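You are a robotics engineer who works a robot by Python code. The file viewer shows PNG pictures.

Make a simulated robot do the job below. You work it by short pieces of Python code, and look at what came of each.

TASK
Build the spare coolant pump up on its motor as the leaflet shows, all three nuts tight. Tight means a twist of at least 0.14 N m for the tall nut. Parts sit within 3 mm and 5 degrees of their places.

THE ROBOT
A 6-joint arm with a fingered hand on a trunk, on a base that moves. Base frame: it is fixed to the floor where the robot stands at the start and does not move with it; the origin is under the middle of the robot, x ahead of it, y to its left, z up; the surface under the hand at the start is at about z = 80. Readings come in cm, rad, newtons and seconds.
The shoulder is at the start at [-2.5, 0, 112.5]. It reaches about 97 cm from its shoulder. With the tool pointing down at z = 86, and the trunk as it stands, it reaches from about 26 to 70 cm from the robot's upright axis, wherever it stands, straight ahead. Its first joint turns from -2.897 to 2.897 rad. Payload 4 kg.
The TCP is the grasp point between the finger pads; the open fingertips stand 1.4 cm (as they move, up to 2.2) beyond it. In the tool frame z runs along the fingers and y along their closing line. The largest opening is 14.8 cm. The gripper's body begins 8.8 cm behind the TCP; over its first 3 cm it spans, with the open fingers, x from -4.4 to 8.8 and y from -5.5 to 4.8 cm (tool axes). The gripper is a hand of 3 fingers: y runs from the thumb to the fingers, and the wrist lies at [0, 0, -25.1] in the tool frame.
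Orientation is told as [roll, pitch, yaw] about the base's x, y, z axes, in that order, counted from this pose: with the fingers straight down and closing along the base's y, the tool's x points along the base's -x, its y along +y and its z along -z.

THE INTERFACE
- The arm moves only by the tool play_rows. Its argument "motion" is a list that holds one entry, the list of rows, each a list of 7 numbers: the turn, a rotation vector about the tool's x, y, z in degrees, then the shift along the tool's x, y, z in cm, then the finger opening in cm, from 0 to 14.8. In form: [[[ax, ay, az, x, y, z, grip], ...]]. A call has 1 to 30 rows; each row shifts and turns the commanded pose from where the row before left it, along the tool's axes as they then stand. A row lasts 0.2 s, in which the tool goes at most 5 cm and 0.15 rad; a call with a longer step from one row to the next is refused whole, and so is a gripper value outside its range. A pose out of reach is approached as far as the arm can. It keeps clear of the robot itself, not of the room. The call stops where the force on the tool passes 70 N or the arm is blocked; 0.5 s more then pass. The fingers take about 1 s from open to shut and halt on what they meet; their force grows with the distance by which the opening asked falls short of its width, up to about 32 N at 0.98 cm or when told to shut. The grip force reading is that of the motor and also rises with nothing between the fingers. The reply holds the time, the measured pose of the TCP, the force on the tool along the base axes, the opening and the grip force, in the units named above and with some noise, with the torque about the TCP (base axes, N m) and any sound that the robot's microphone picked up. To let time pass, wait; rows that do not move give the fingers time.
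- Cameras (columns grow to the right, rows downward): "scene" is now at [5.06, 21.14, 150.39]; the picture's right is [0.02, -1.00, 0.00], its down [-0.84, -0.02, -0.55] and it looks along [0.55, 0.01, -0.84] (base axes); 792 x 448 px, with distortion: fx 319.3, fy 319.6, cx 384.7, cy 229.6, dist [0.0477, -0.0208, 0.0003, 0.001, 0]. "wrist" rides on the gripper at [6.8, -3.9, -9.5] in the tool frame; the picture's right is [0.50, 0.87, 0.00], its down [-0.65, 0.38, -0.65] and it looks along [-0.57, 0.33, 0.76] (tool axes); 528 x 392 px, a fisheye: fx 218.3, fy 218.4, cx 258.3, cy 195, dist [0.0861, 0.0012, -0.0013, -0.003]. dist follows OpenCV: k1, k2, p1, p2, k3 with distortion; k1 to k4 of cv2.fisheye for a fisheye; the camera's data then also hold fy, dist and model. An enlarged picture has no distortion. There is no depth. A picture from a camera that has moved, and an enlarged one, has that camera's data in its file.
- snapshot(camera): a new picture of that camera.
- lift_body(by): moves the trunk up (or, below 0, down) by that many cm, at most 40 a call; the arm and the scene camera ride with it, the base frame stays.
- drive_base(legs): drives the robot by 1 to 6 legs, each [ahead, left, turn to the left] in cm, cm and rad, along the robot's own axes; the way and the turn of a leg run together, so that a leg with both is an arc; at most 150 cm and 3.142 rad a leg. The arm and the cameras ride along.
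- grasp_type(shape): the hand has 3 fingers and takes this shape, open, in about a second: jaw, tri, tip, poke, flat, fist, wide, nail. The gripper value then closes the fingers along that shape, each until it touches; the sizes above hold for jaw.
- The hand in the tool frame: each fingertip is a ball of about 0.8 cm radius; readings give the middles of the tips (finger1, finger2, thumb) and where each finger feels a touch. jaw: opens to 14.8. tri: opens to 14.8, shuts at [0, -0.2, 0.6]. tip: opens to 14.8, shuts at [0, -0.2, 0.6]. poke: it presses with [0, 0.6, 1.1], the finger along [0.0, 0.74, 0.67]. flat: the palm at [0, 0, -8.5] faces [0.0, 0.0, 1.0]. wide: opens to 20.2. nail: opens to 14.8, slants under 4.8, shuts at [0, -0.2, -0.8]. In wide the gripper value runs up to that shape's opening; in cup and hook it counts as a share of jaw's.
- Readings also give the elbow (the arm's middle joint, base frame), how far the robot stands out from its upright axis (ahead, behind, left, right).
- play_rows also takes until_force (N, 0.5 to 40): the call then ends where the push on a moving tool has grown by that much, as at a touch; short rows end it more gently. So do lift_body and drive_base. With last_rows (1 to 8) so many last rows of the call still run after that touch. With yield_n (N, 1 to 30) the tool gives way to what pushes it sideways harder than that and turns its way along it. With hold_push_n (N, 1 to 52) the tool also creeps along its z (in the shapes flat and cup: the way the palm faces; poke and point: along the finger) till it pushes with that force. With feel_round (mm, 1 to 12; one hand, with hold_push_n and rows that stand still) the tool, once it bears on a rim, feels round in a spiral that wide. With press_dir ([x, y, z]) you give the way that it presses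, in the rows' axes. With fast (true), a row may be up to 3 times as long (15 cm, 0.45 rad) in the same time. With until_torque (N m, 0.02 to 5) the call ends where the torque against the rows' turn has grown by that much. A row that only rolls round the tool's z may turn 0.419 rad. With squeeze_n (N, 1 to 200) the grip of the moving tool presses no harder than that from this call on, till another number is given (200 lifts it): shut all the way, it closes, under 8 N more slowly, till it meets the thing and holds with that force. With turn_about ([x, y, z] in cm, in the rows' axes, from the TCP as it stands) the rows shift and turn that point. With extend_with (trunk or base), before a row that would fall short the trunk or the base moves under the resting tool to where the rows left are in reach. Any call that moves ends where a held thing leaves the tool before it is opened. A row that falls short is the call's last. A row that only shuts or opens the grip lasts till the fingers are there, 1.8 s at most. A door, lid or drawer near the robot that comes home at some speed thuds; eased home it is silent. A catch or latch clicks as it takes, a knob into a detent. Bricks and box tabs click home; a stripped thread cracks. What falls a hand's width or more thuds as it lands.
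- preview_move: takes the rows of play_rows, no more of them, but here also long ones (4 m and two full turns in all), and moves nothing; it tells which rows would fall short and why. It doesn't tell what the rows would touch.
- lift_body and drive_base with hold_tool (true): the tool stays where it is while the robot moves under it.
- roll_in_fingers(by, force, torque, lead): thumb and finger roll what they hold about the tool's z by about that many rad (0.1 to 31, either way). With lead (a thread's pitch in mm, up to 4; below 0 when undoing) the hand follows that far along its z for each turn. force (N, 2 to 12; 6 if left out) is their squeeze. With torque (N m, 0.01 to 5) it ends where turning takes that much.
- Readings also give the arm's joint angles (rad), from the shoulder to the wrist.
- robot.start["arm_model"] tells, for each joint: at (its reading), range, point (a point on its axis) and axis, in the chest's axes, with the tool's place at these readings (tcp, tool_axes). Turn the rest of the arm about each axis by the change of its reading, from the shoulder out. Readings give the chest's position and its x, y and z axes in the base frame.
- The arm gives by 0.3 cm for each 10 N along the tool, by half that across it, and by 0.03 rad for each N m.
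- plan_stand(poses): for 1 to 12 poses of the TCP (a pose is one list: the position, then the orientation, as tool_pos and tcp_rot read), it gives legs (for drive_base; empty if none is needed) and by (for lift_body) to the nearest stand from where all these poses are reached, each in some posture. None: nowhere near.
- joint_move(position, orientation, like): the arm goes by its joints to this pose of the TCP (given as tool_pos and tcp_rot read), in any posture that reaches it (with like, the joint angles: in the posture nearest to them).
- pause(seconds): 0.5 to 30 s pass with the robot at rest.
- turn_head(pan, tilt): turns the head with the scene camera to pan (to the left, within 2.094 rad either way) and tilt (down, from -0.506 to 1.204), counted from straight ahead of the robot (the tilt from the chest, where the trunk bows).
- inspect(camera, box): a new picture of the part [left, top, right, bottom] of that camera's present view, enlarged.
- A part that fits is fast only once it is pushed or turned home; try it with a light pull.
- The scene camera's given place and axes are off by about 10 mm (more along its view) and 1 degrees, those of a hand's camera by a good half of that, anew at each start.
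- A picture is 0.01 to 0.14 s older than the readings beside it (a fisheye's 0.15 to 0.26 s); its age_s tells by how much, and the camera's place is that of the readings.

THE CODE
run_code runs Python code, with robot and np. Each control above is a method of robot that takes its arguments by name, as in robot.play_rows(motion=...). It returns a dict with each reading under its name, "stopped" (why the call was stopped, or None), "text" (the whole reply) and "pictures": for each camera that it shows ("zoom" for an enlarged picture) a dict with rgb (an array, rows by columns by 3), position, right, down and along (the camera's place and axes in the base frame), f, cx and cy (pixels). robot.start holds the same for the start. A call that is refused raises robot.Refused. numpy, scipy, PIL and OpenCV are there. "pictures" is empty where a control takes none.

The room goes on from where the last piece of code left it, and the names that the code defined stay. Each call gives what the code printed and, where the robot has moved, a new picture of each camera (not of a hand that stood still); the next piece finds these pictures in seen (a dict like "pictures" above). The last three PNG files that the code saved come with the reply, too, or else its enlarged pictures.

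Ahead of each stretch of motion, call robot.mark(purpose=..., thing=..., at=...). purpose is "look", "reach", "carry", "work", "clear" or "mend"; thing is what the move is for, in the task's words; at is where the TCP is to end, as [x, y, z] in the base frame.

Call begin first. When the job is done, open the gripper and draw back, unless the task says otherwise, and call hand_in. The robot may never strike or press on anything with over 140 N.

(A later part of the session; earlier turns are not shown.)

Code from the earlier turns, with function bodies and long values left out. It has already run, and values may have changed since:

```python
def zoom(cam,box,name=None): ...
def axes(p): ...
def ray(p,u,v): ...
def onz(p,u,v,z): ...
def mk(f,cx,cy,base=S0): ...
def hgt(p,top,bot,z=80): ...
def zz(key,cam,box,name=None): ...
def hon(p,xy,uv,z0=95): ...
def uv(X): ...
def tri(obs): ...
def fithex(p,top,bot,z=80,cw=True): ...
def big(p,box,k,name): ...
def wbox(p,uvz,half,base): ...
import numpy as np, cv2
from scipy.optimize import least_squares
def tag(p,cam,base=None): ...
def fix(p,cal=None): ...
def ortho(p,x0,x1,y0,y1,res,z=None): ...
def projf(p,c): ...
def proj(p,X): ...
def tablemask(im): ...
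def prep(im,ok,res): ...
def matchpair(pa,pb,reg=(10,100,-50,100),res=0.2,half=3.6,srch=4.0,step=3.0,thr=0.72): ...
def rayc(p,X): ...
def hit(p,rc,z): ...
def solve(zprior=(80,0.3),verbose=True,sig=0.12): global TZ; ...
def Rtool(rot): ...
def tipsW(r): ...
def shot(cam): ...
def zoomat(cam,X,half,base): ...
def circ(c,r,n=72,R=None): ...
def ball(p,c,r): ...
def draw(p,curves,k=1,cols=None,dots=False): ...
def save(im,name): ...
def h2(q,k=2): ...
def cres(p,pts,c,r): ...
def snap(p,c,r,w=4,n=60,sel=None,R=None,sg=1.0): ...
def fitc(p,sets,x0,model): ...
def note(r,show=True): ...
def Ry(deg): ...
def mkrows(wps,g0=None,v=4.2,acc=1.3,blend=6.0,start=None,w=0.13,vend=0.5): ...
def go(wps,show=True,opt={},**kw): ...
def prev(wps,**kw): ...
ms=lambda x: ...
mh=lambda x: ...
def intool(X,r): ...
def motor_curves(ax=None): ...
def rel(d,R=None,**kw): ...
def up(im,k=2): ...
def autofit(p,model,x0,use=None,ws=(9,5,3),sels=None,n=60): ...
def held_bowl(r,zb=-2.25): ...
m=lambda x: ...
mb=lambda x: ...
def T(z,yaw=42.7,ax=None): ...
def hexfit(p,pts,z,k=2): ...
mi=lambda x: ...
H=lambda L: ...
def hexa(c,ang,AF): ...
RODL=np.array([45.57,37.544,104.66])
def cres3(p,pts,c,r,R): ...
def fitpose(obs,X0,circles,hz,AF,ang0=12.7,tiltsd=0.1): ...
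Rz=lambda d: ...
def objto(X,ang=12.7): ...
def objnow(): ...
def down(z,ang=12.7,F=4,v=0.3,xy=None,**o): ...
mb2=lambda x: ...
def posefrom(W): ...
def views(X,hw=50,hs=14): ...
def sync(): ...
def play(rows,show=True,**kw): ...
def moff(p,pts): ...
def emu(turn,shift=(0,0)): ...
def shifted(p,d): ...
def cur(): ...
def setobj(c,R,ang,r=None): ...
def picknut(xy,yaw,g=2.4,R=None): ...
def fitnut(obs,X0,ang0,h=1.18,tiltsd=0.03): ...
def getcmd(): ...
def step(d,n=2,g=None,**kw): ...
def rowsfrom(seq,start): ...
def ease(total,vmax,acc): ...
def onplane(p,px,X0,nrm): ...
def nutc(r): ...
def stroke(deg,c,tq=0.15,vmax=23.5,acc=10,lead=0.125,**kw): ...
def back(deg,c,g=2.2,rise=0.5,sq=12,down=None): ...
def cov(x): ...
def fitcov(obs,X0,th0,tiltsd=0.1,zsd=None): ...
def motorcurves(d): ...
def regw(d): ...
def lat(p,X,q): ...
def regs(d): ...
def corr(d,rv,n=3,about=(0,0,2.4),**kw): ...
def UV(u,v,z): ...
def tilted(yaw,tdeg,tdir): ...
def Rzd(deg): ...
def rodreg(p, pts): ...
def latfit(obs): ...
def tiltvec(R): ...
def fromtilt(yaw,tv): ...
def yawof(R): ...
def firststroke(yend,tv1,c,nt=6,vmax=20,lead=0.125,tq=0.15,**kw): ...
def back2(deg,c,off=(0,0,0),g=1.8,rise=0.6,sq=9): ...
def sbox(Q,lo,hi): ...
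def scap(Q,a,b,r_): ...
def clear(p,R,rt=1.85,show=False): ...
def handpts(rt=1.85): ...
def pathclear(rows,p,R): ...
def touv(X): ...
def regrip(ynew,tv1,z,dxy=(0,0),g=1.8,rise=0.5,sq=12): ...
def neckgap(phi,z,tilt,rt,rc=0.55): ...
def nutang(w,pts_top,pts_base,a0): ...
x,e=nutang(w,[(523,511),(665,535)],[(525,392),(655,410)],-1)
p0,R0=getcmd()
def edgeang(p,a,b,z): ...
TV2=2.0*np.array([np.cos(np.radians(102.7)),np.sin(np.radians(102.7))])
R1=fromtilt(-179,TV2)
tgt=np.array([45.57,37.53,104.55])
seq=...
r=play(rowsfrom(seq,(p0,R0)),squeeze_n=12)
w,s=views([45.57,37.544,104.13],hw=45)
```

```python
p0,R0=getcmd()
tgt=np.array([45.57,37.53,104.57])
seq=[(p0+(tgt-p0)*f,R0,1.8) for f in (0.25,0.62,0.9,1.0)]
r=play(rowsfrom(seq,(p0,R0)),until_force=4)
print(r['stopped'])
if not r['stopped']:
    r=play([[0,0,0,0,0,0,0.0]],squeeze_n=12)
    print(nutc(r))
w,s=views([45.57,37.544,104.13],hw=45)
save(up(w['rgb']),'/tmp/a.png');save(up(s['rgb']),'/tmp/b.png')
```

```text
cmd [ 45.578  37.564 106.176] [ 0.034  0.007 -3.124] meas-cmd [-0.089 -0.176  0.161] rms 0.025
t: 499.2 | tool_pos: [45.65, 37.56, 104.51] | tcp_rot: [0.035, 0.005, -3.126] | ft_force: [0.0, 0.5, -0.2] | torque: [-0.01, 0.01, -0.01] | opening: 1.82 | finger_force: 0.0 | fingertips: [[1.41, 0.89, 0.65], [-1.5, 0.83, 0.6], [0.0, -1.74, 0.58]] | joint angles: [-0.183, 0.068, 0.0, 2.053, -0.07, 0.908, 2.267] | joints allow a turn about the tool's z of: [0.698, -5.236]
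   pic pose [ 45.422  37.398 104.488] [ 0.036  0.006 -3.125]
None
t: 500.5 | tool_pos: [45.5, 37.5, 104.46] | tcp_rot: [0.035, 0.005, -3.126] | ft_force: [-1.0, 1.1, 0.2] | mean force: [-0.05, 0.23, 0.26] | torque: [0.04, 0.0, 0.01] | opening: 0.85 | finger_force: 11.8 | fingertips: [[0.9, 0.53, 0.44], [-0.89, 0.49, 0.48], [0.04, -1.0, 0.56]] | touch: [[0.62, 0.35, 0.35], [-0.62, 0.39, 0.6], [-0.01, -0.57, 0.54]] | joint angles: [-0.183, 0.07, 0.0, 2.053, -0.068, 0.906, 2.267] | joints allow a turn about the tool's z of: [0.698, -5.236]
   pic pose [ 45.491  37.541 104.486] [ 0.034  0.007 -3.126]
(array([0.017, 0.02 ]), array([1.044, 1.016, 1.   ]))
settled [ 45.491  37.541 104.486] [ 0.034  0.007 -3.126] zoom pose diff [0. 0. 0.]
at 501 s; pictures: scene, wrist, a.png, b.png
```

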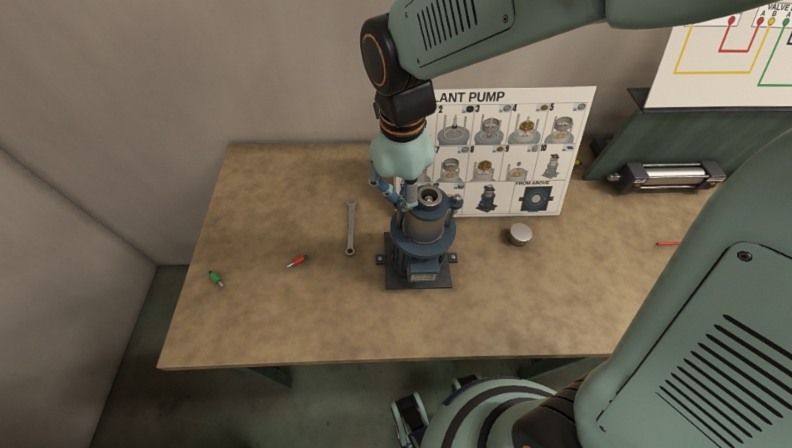

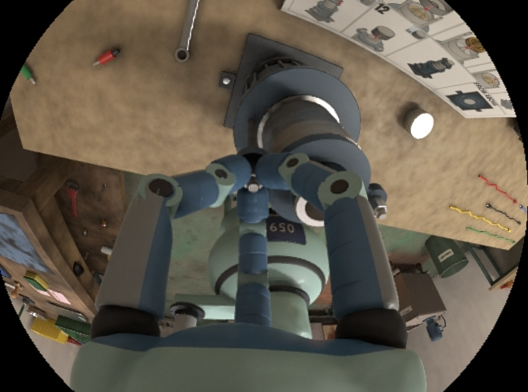

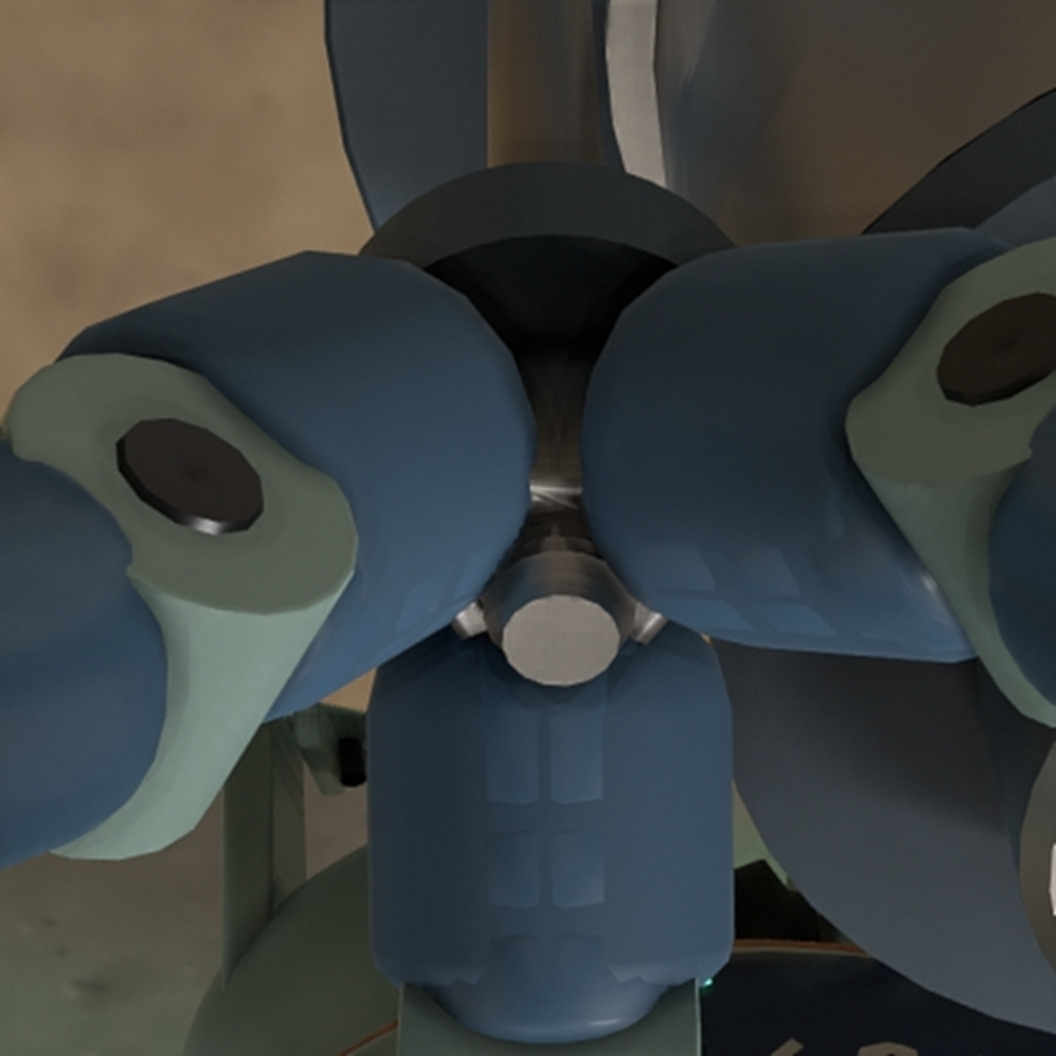

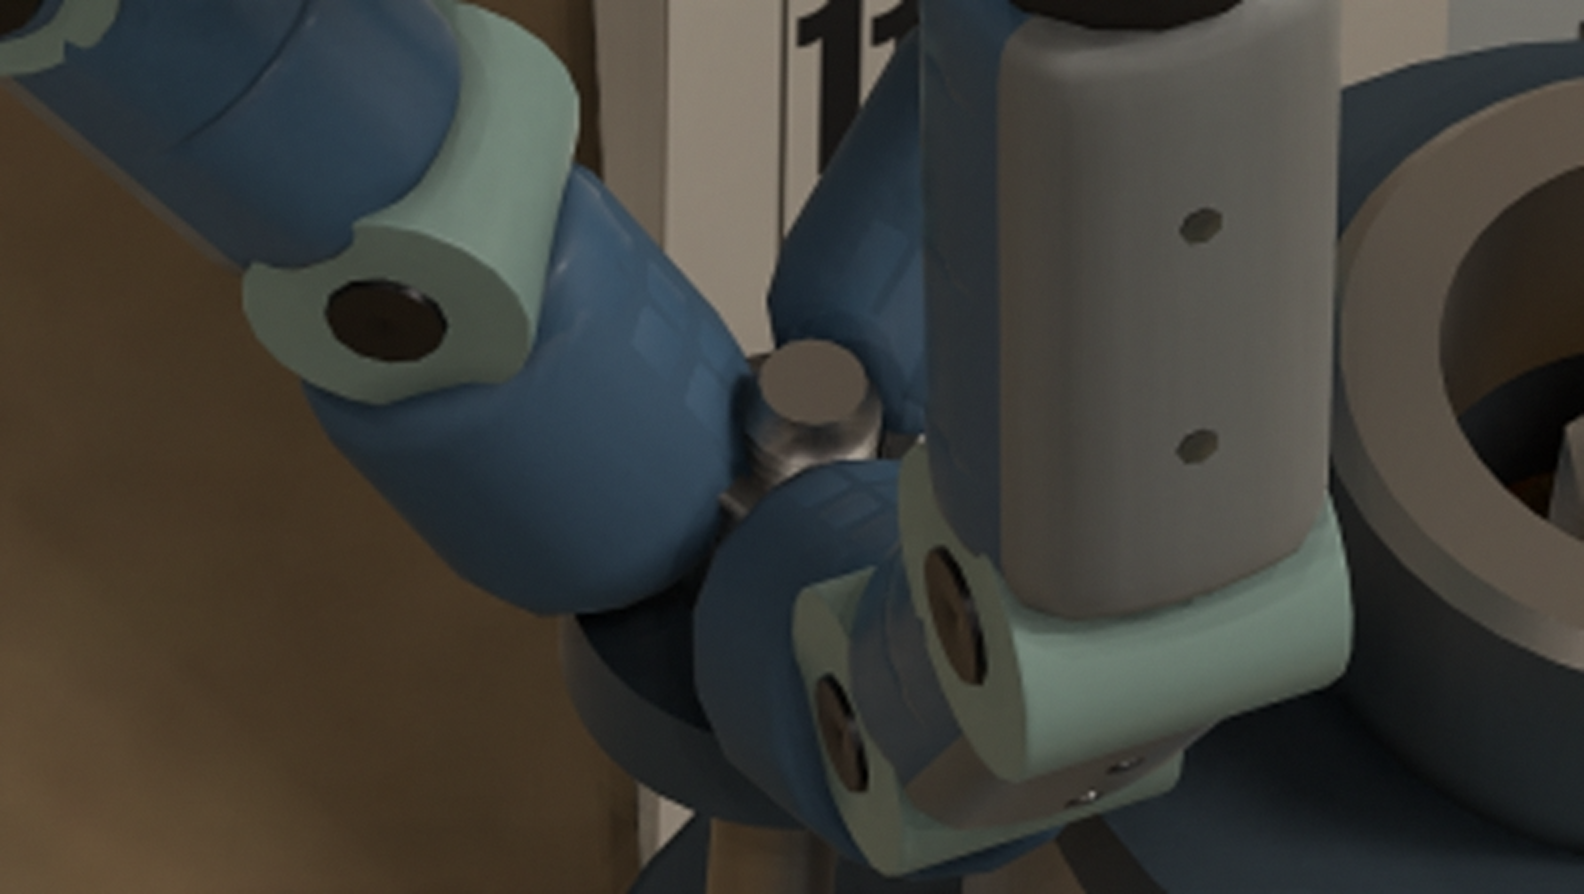

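```python
robot.mark(purpose='work',thing='left tie-rod nut',at=[float(x) for x in tgt])
rows=[[0,0,2.0,0,0,0,0.0]]*6
r=play(rows,until_torque=0.09,squeeze_n=12)
print(r['stopped'],nutc(r),'yaw',yawof(cur()[1]))
w,s=views([45.57,37.544,104.13],hw=45)
save(up(w['rgb']),'/tmp/a.png');save(up(s['rgb']),'/tmp/b.png')
```

```text
t: 502.7 | tool_pos: [45.6, 37.67, 104.53] | tcp_rot: [0.03, 0.009, 2.953] | ft_force: [0.1, -0.4, -2.6] | torque: [-0.01, 0.02, 0.06] | opening: 0.84 | finger_force: 12.3 | fingertips: [[1.0, 0.5, 0.44], [-0.84, 0.53, 0.55], [0.04, -1.0, 0.56]] | touch: [[0.58, 0.32, 0.44], [-0.51, 0.39, 0.53], [-0.03, -0.55, 0.46]] | joint angles: [-0.183, 0.068, 0.0, 2.053, -0.066, 0.909, 2.47] | joints allow a turn about the tool's z of: [0.524, -5.411]
   pic pose [ 45.471  37.472 104.445] [0.031 0.012 2.953]
None (array([0.071, 0.036]), array([1.116, 0.992, 1.   ])) yaw 169.18767478884553
settled [ 45.471  37.472 104.445] [0.031 0.012 2.953] zoom pose diff [0. 0. 0.]
at 503 s; pictures: scene, wrist, a.png, b.png
```

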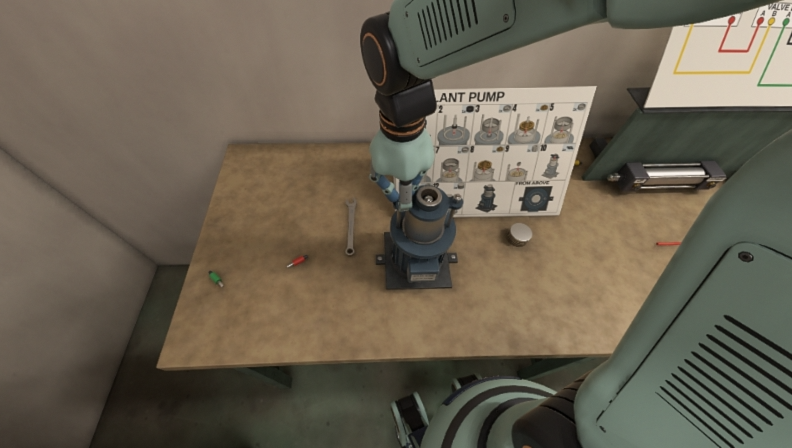

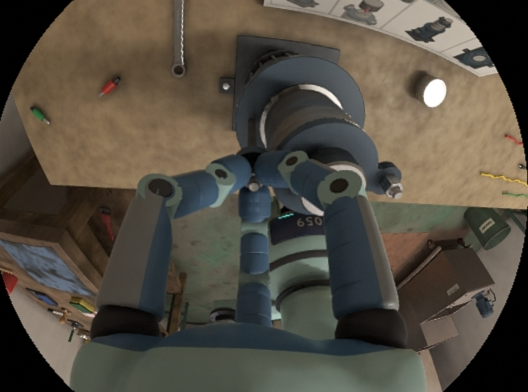

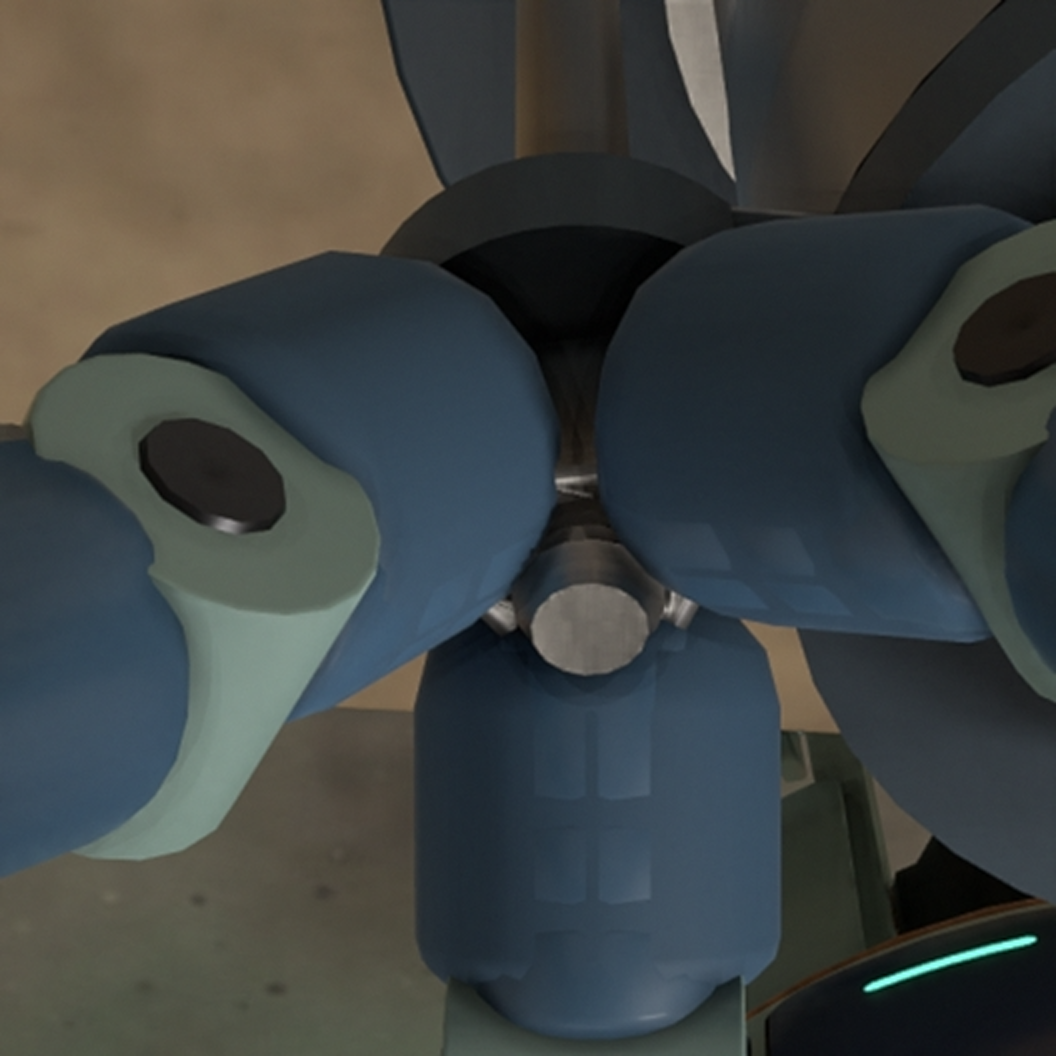

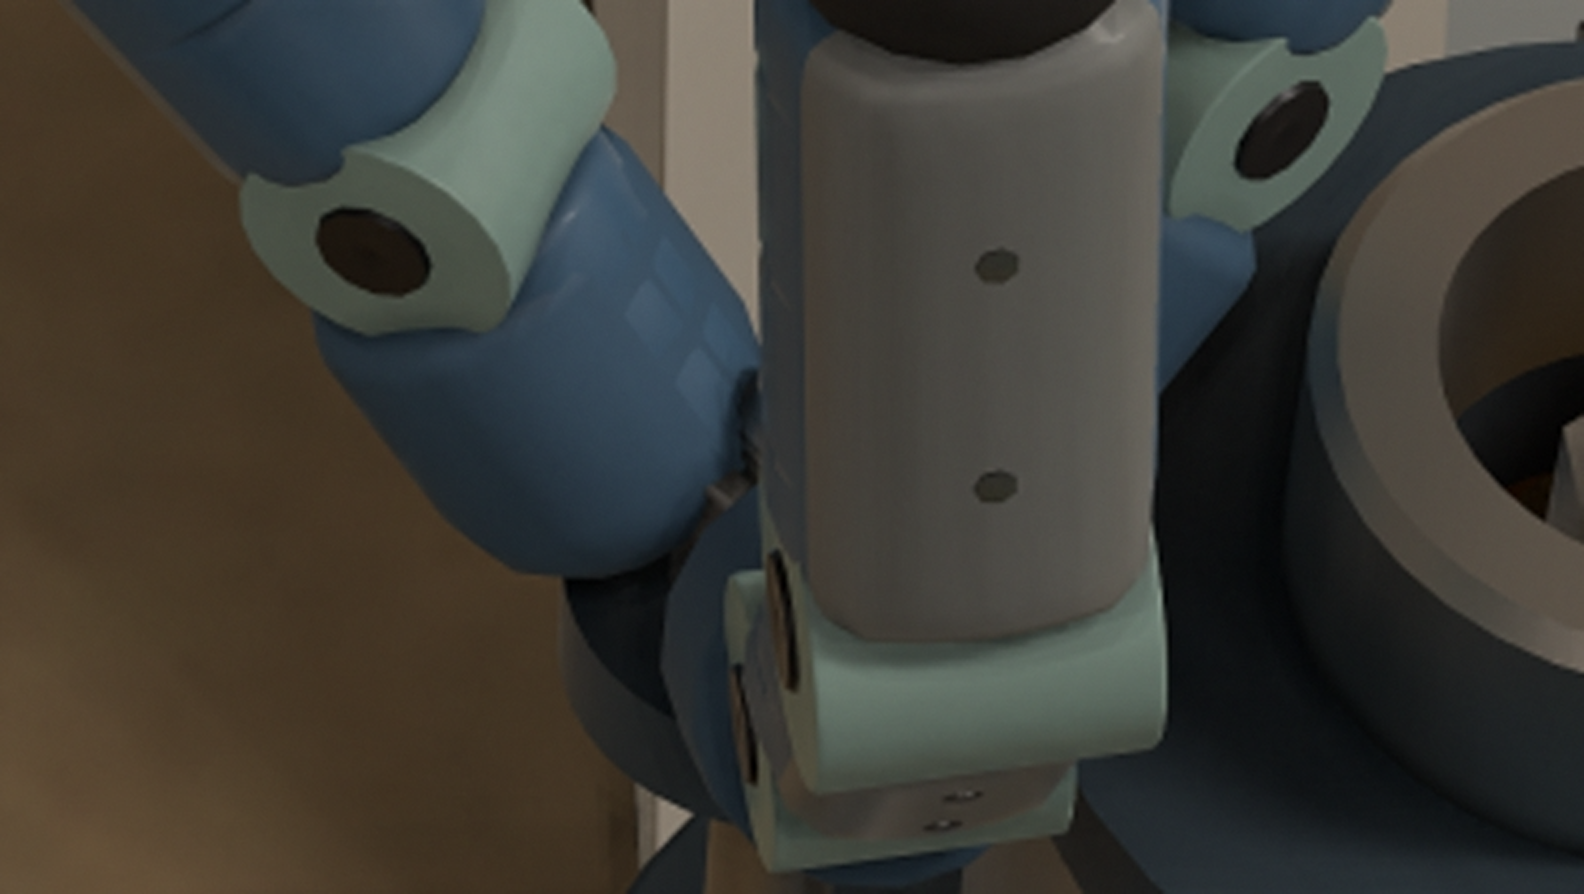

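```python
c,d=nutc(r)
rows=[[0,0,2.0,0,0,0,0.0]]*7
r=play(rows,until_torque=0.15,squeeze_n=18,turn_about=[0.04,0.03,0.0])
print(r['stopped'],nutc(r),'yaw',yawof(cur()[1]))
w,s=views([45.57,37.544,104.13],hw=45)
save(up(w['rgb']),'/tmp/a.png');save(up(s['rgb']),'/tmp/b.png')
```

```text
t: 504.6 | tool_pos: [45.61, 37.68, 104.53] | tcp_rot: [0.028, 0.017, 2.709] | ft_force: [-2.0, 2.0, -4.1] | torque: [0.03, 0.01, 0.11] | opening: 0.81 | finger_force: 18.0 | fingertips: [[0.85, 0.54, 0.32], [-0.84, 0.53, 0.55], [0.03, -0.89, 0.5]] | touch: [[0.59, 0.34, 0.42], [-0.59, 0.48, 0.54], [0.13, -0.61, 0.49]] | joint angles: [-0.182, 0.07, 0.0, 2.051, -0.066, 0.909, 2.712] | joints allow a turn about the tool's z of: [0.175, -5.585]
   pic pose [ 45.488  37.545 104.658] [0.027 0.02  2.711]
None (array([0.008, 0.073]), array([1.006, 0.992, 0.89 ])) yaw 155.332231786798
settled [ 45.488  37.545 104.658] [0.027 0.02  2.711] zoom pose diff [0. 0. 0.]
at 505 s; pictures: scene, wrist, a.png, b.png
```

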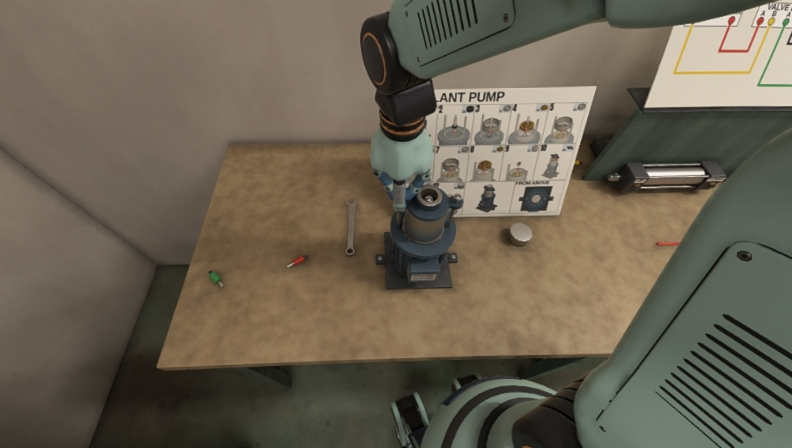

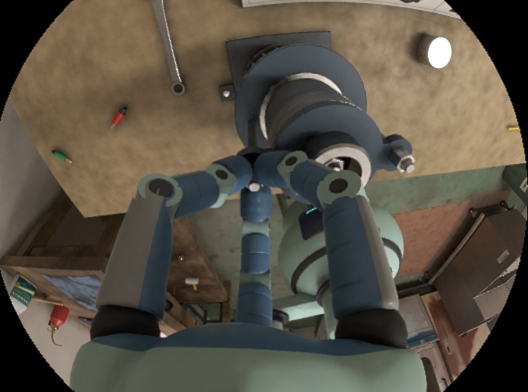

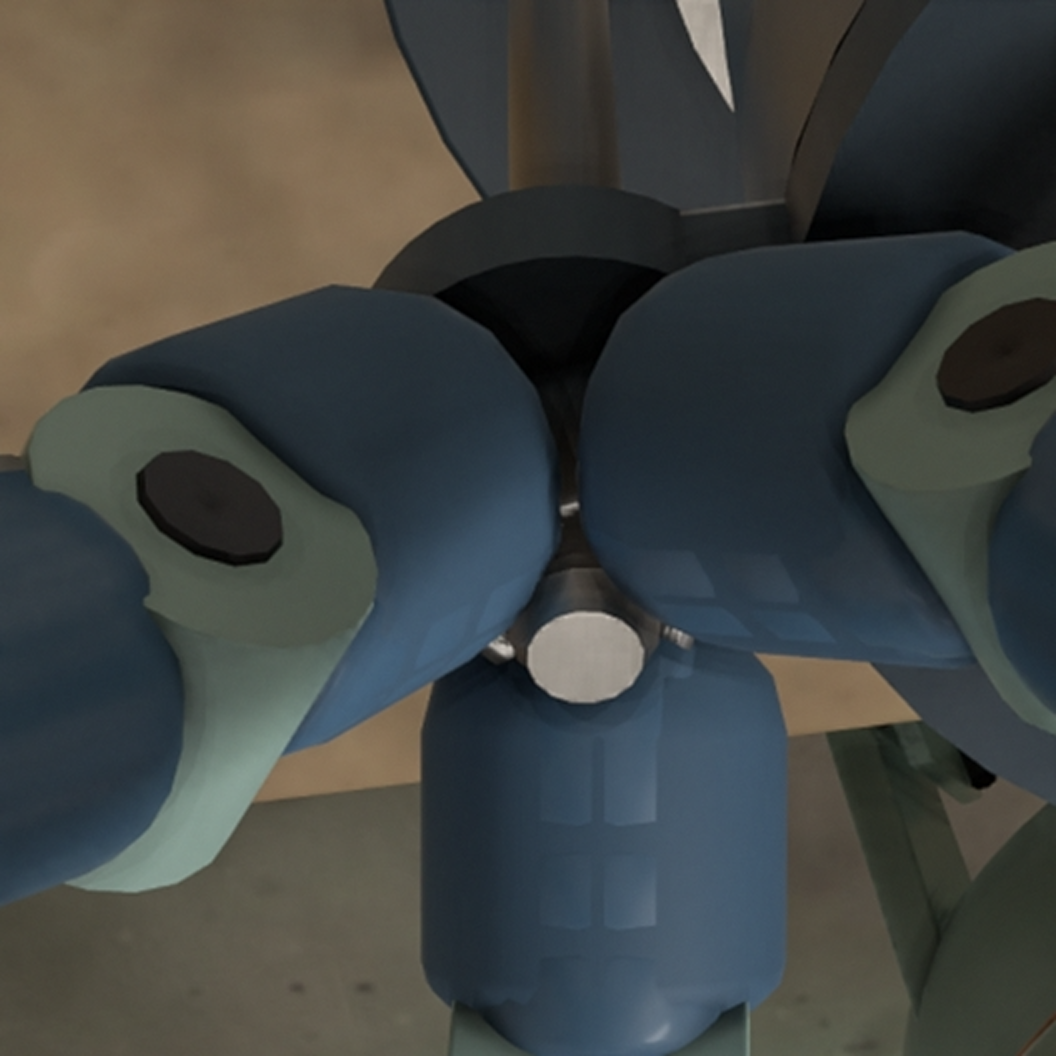

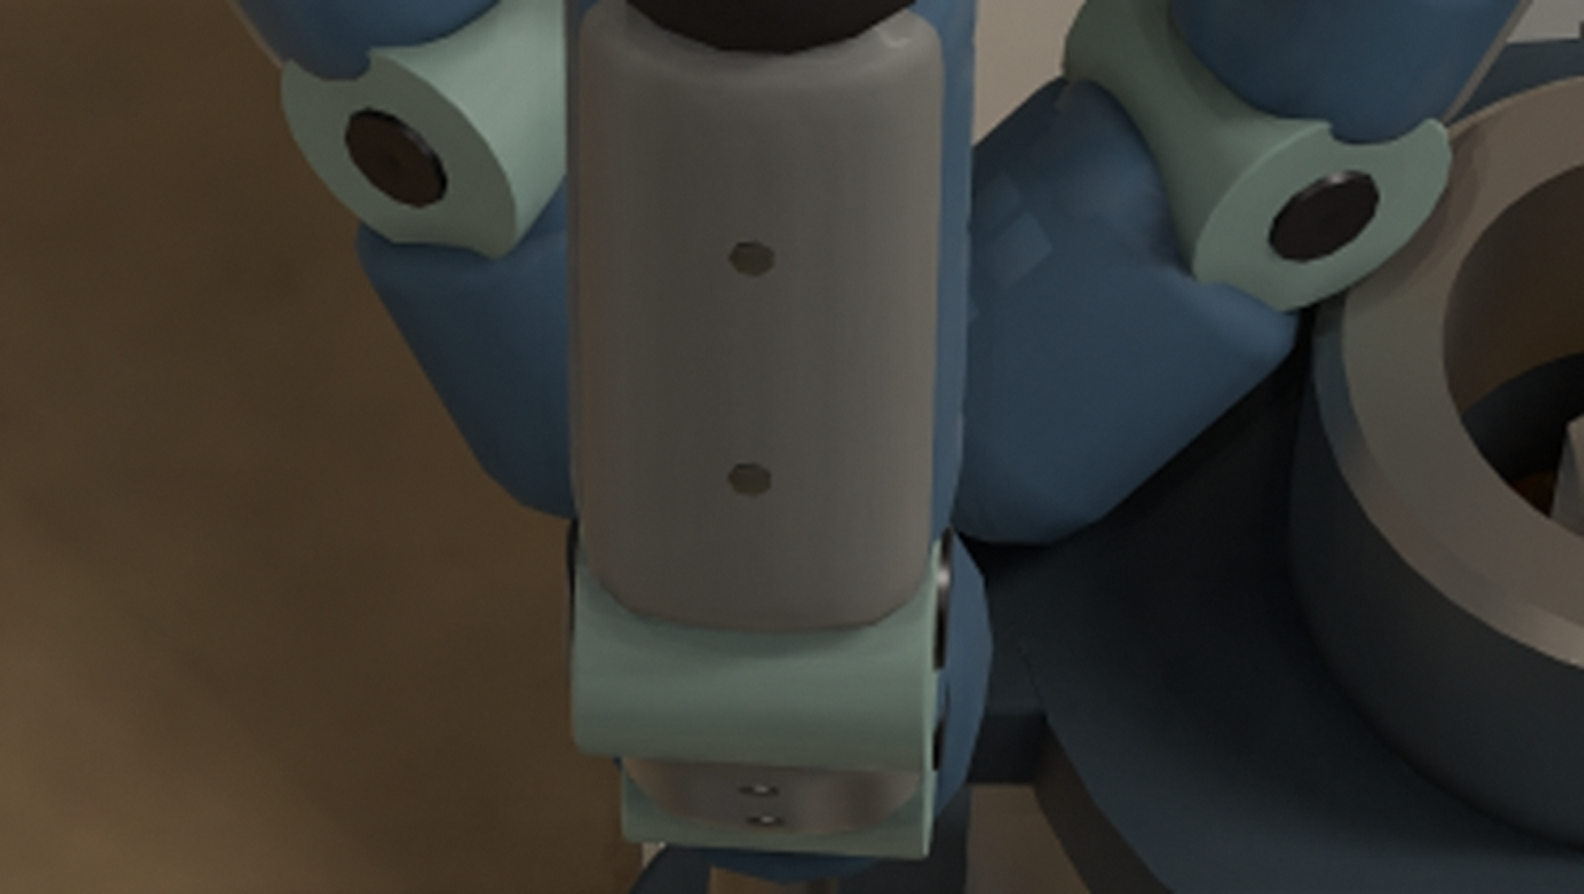

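```python
p0,R0=getcmd();y0=yawof(R0);tv0=tiltvec(R0);print(y0,tv0)
TV3=1.4*np.array([np.cos(np.radians(102.7)),np.sin(np.radians(102.7))])
tgt=np.array([45.57,37.53,104.58]);yn=220.0
robot.mark(purpose='work',thing='left tie-rod nut',at=[float(x) for x in tgt])
pu=np.array([45.57,37.55,105.05])
seq=[(p0,fromtilt(y0+6.5,tv0),0.0),(p0+[0,0,0.15],fromtilt(y0+9,tv0),1.75),(pu,fromtilt(y0+17,tv0),1.75)]
rows=rowsfrom(seq,(p0,R0))
mid=yn-14-(y0+17)
rows+=[[0,0,-mid/2,0,0,0,1.75]]*2
Ra=fromtilt(yn-14,tv0)
rows+=rowsfrom([((pu+tgt)/2+[0,0,0.1],fromtilt(yn-6,(tv0+TV3)/2),1.75),(tgt,fromtilt(yn,TV3),1.75),(tgt,fromtilt(yn,TV3),1.75)],(pu,Ra))
rows=[[float(x) for x in q] for q in rows]
r=play(rows,squeeze_n=12)
print(r['stopped'],nutc(r))
w,s=views([45.57,37.544,104.13],hw=45)
save(draw(w,[hexa([45.57,37.544,104.13],40,1.31)],k=2),'/tmp/a.png');save(draw(s,[hexa([45.57,37.51,104.13],40,1.31)],k=2),'/tmp/b.png')
```

```text
cmd [ 45.575  37.544 104.545] [0.028 0.021 2.706] meas-cmd [-0.088  0.001  0.113] rms 0.026
155.0000094246501 [-0.432  1.947]
t: 507.2 | tool_pos: [45.61, 37.65, 104.55] | tcp_rot: [0.022, -0.011, -2.447] | ft_force: [0.0, 0.3, -0.5] | torque: [0.0, 0.0, 0.0] | opening: 1.64 | finger_force: 0.1 | fingertips: [[1.41, 0.79, 0.64], [-1.43, 0.89, 0.58], [0.02, -1.64, 0.6]] | joint angles: [-0.18, 0.065, 0.0, 2.056, -0.061, 0.901, 1.576] | joints allow a turn about the tool's z of: [1.396, -4.538]
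   pic pose [ 45.618  37.43  104.528] [ 0.023 -0.01  -2.445]
None (array([-0.039,  0.006]), array([1.616, 1.683, 1.64 ]))
settled [ 45.618  37.43  104.528] [ 0.023 -0.01  -2.445] zoom pose diff [0. 0. 0.]
at 507 s; pictures: scene, wrist, a.png, b.png
```

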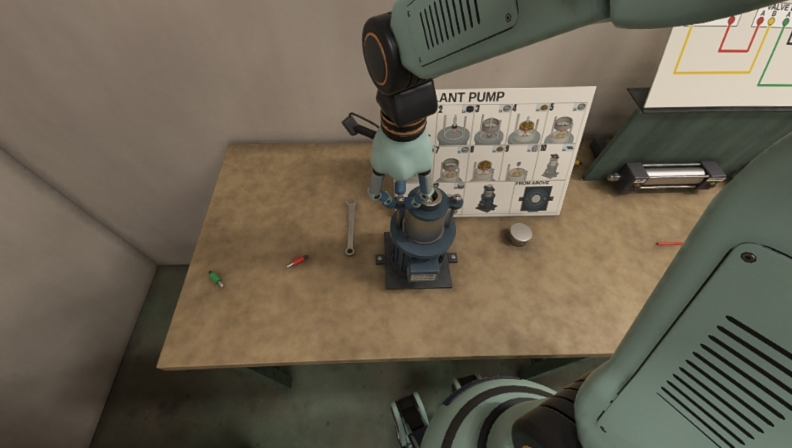

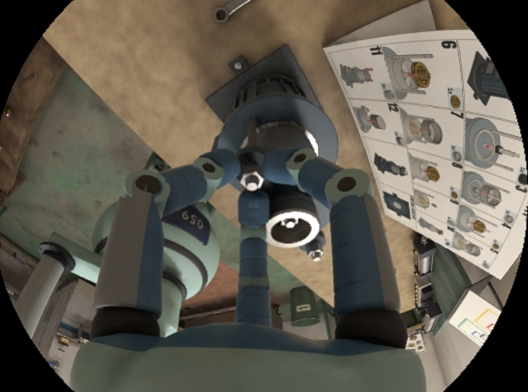

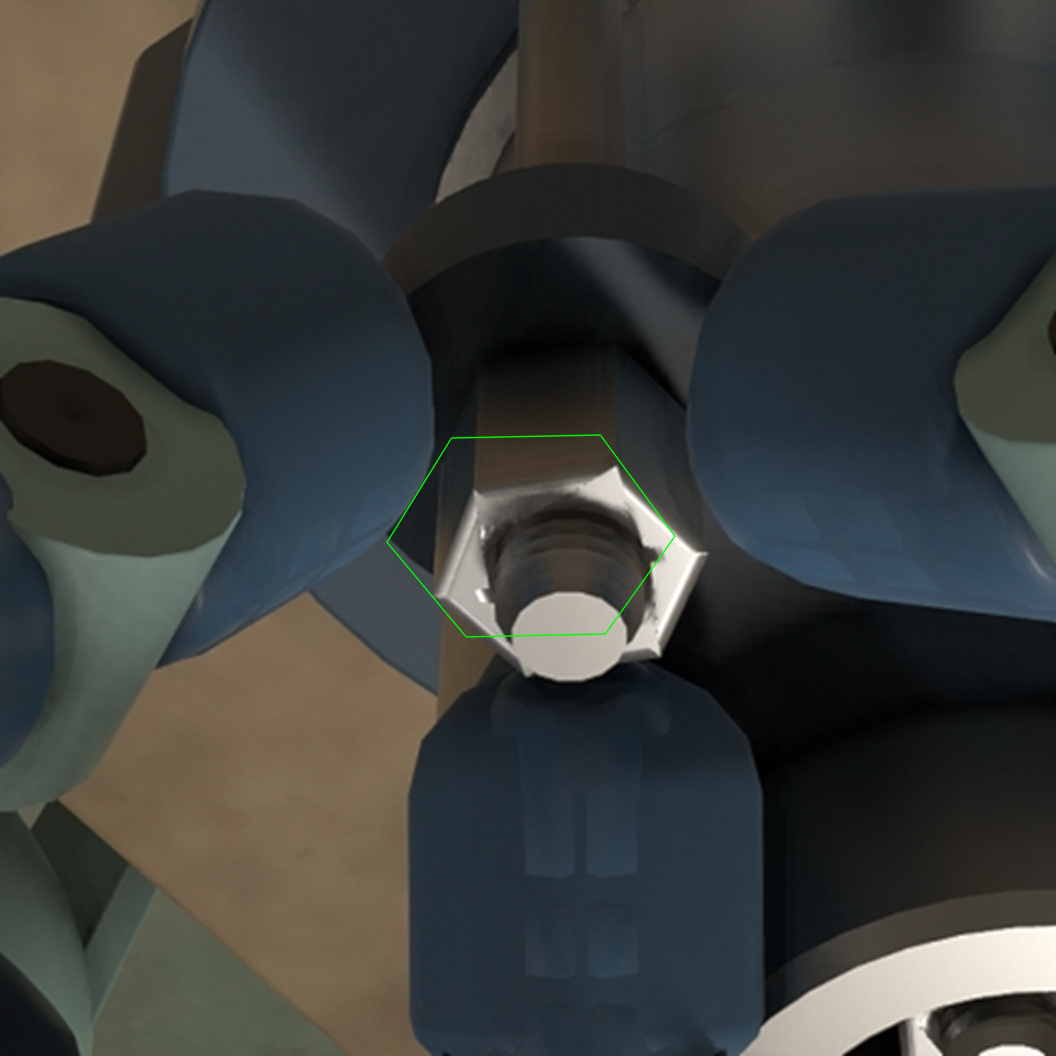

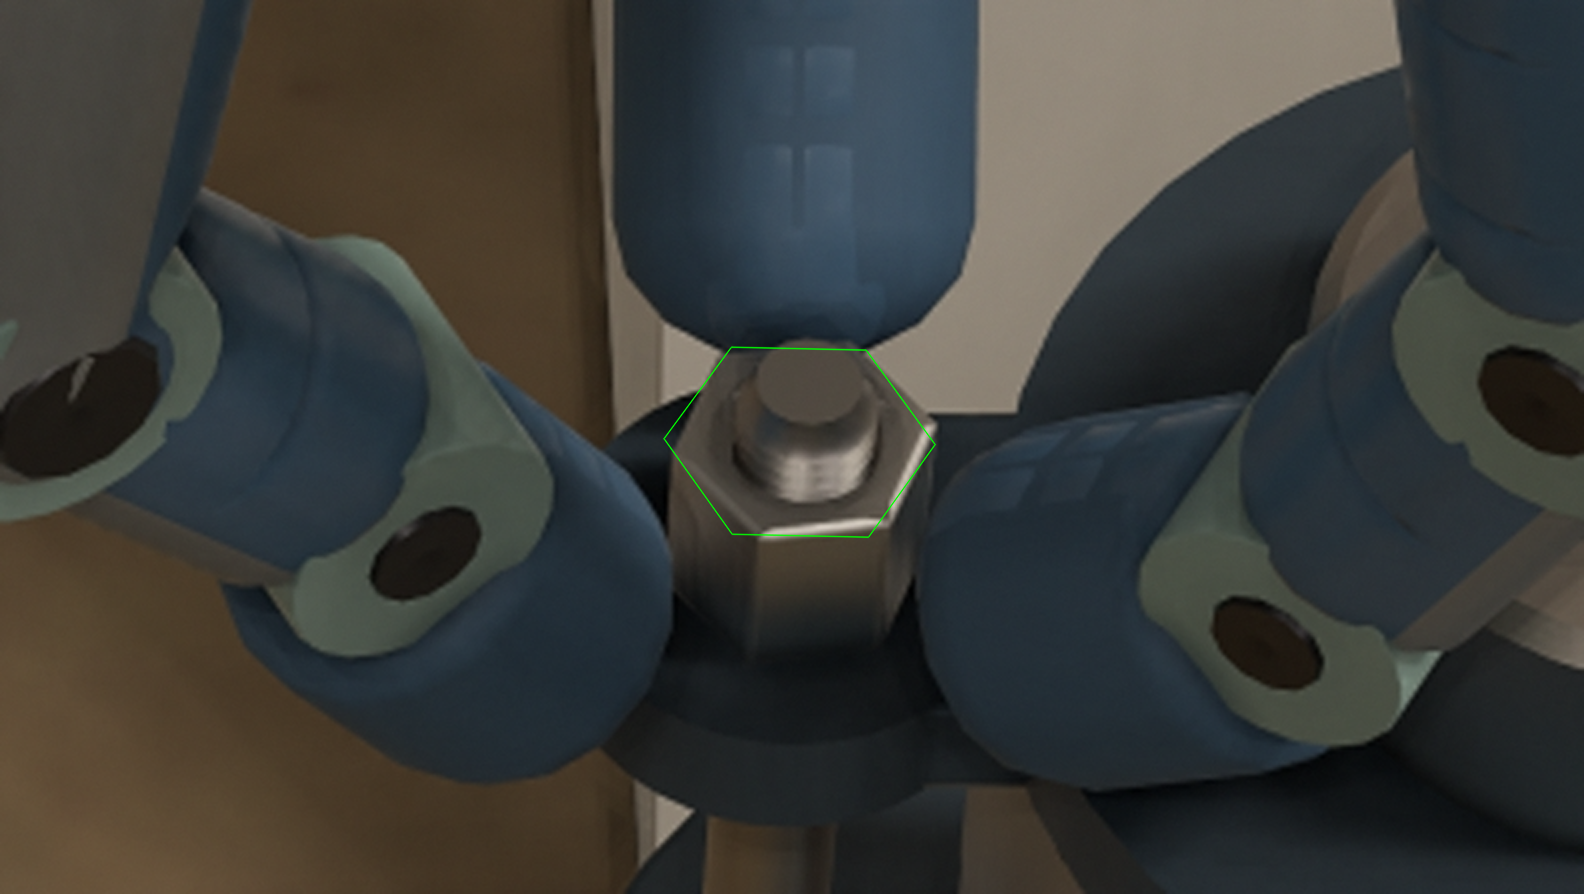

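```python
print(edgeang(w,(474,492),(617,467),104.13)[:2],edgeang(w,(436,597),(708,553),104.13)[:2])
r=play([[0,0,-1.5,0,0,0,1.35],[0,0,-3.0,0,0,0,1.35],[0,0,0,0,0,0,0.0]],squeeze_n=12)
r=play([[0,0,0,0,0,0,0.0]],squeeze_n=12)
print(r['stopped'],nutc(r))
w,s=views([45.57,37.544,104.13],hw=45)
save(up(w['rgb']),'/tmp/a.png');save(up(s['rgb']),'/tmp/b.png')
```

```text
(np.float64(50.7), np.float64(0.75)) (np.float64(50.1), np.float64(1.48))
t: 508.4 | tool_pos: [45.59, 37.57, 104.52] | tcp_rot: [0.022, -0.013, -2.368] | ft_force: [-0.6, -2.2, 0.1] | torque: [-0.02, -0.01, 0.05] | opening: 1.49 | finger_force: 12.0 | fingertips: [[1.0, 0.5, 0.45], [-1.14, 0.68, 0.45], [0.01, -1.2, 0.4]] | touch: [[0.46, 0.32, 0.33], [-0.56, 0.29, 0.42], [0.09, -0.71, 0.4]] | joint angles: [-0.18, 0.065, 0.0, 2.058, -0.061, 0.901, 1.501] | joints allow a turn about the tool's z of: [1.396, -4.363]
   pic pose [ 45.59  37.43 104.56] [ 0.023 -0.011 -2.369]
t: 508.7 | tool_pos: [45.58, 37.57, 104.52] | tcp_rot: [0.022, -0.013, -2.368] | ft_force: [0.4, -1.0, 0.4] | mean force: [-0.18, -0.85, -0.41] | torque: [-0.03, 0.01, 0.03] | opening: 1.49 | finger_force: 11.9 | fingertips: [[1.0, 0.5, 0.45], [-1.14, 0.68, 0.45], [0.01, -1.2, 0.4]] | touch: [[0.51, 0.29, 0.39], [-0.61, 0.35, 0.4], [0.09, -0.66, 0.36]] | joint angles: [-0.18, 0.065, 0.0, 2.056, -0.061, 0.901, 1.501] | joints allow a turn about the tool's z of: [1.396, -4.363]
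   pic pose [ 45.589  37.431 104.559] [ 0.023 -0.011 -2.369]
None (array([-0.122,  0.014]), array([1.116, 1.327, 1.2  ]))
settled [ 45.589  37.431 104.559] [ 0.023 -0.011 -2.369] zoom pose diff [0. 0. 0.]
at 509 s; pictures: scene, wrist, a.png, b.png
```

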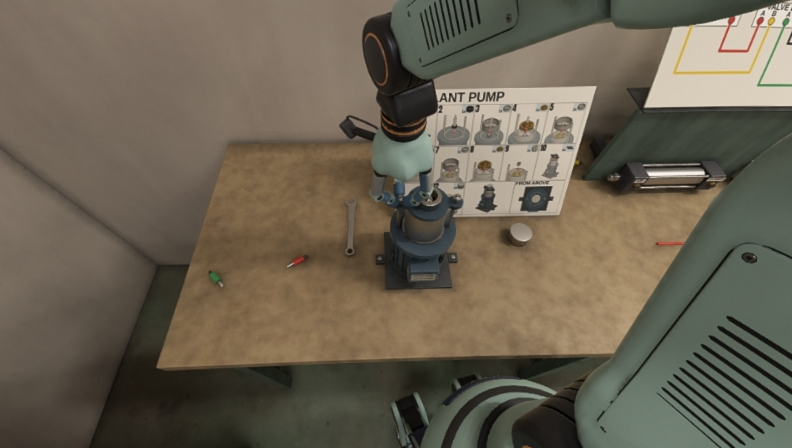

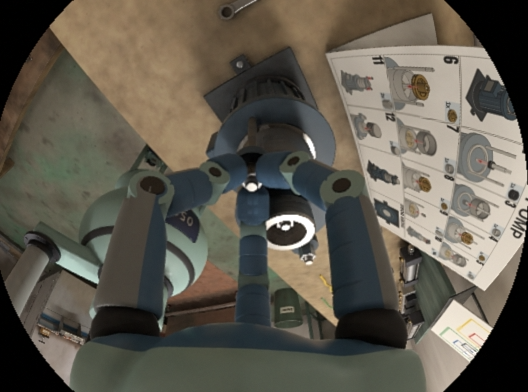

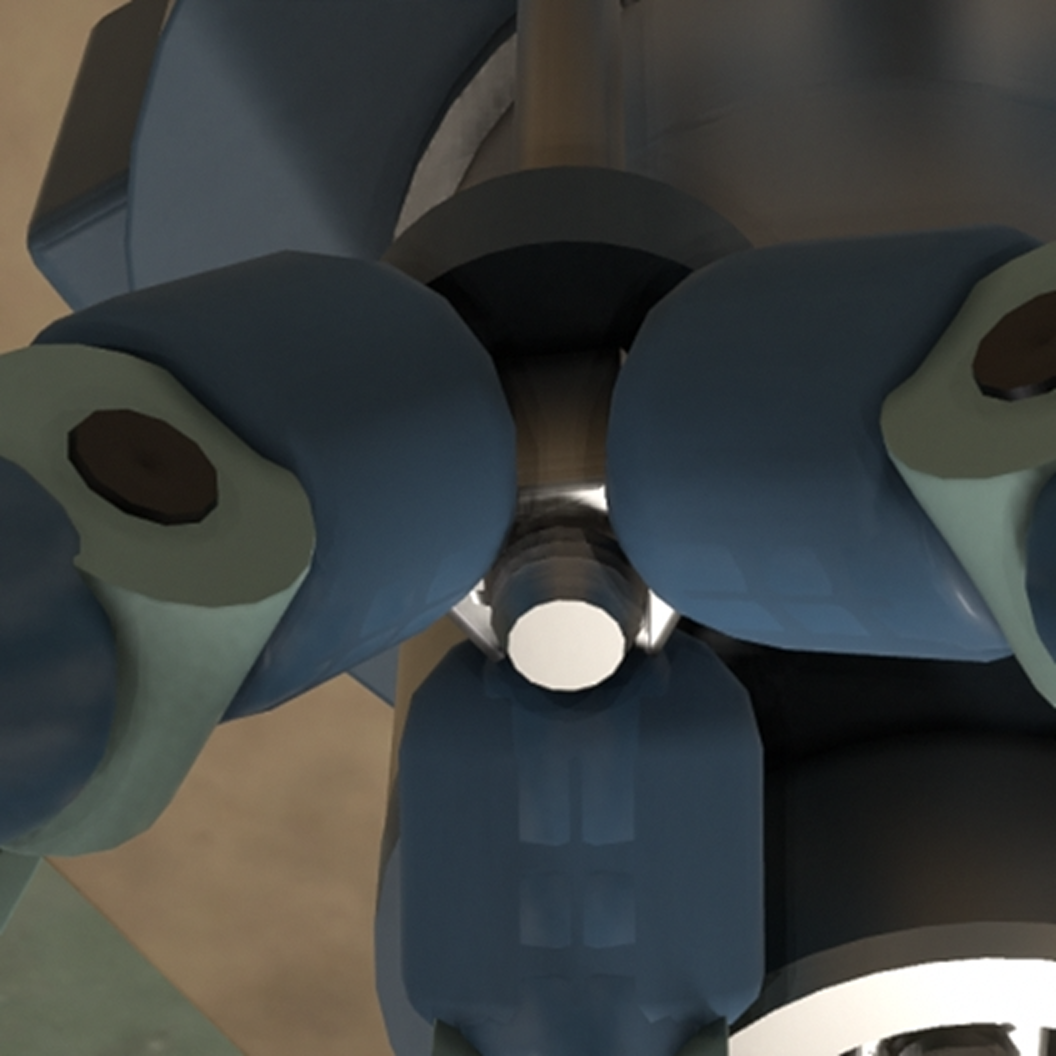

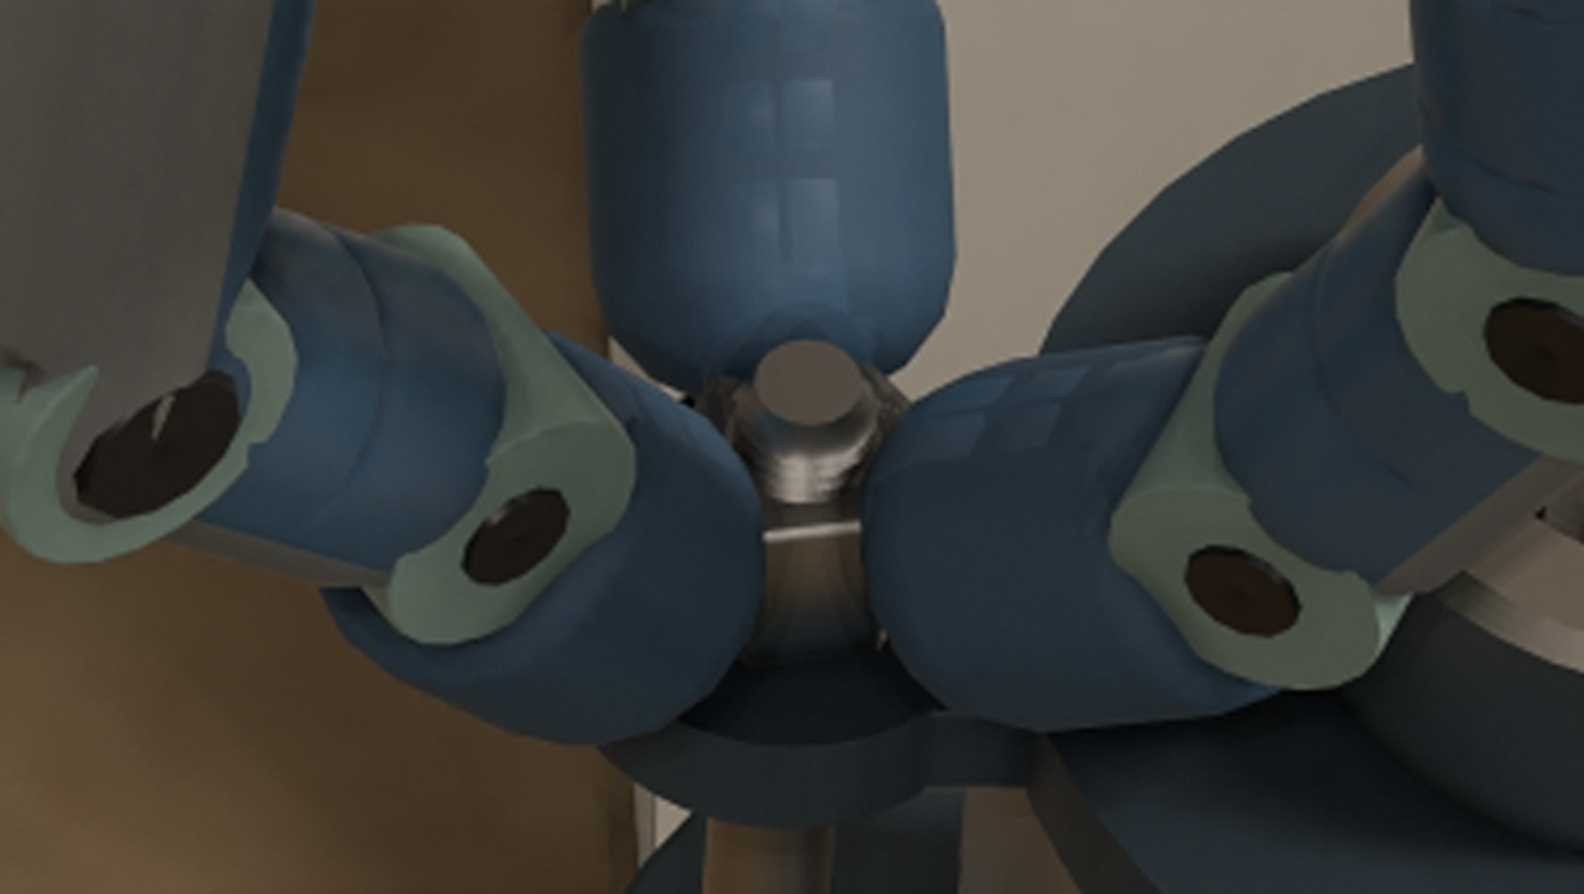

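```python
c,d=nutc(r)
rows=[[0,0,2.0,0,0,0.04,0.0]]*2+[[0,0,2.5,0,0,0,0.0]]*6
r=play(rows,until_torque=0.08,squeeze_n=12,turn_about=[float(c[0])*0.7,float(c[1])*0.7,0.0])
print(r['stopped'],nutc(r),'yaw',yawof(cur()[1]))
w,s=views([45.57,37.544,104.13],hw=45)
save(up(w['rgb']),'/tmp/a.png');save(up(s['rgb']),'/tmp/b.png')
```

```text
t: 510.8 | tool_pos: [45.54, 37.55, 104.51] | tcp_rot: [0.024, -0.013, -2.593] | ft_force: [0.4, -0.2, -0.5] | torque: [-0.03, -0.03, 0.07] | opening: 1.47 | finger_force: 12.1 | fingertips: [[1.09, 0.56, 0.4], [-0.99, 0.7, 0.42], [0.01, -1.2, 0.4]] | touch: [[0.56, 0.39, 0.36], [-0.57, 0.24, 0.39], [0.23, -0.67, 0.38]] | joint angles: [-0.176, 0.066, 0.0, 2.056, -0.058, 0.904, 1.721] | joints allow a turn about the tool's z of: [1.222, -4.712] | stopped in row 7: the torque grew by the amount asked; the commanded pose is now the measured one
   pic pose [ 45.555  37.398 104.468] [ 0.021 -0.011 -2.594]
stopped in row 7: the torque grew by the amount asked; the commanded pose is now the measured one (array([0.01, 0.01]), array([1.224, 1.207, 1.2  ])) yaw -148.6124767395403
settled [ 45.555  37.398 104.468] [ 0.021 -0.011 -2.594] zoom pose diff [0. 0. 0.]
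at 511 s; pictures: scene, wrist, a.png, b.png
```

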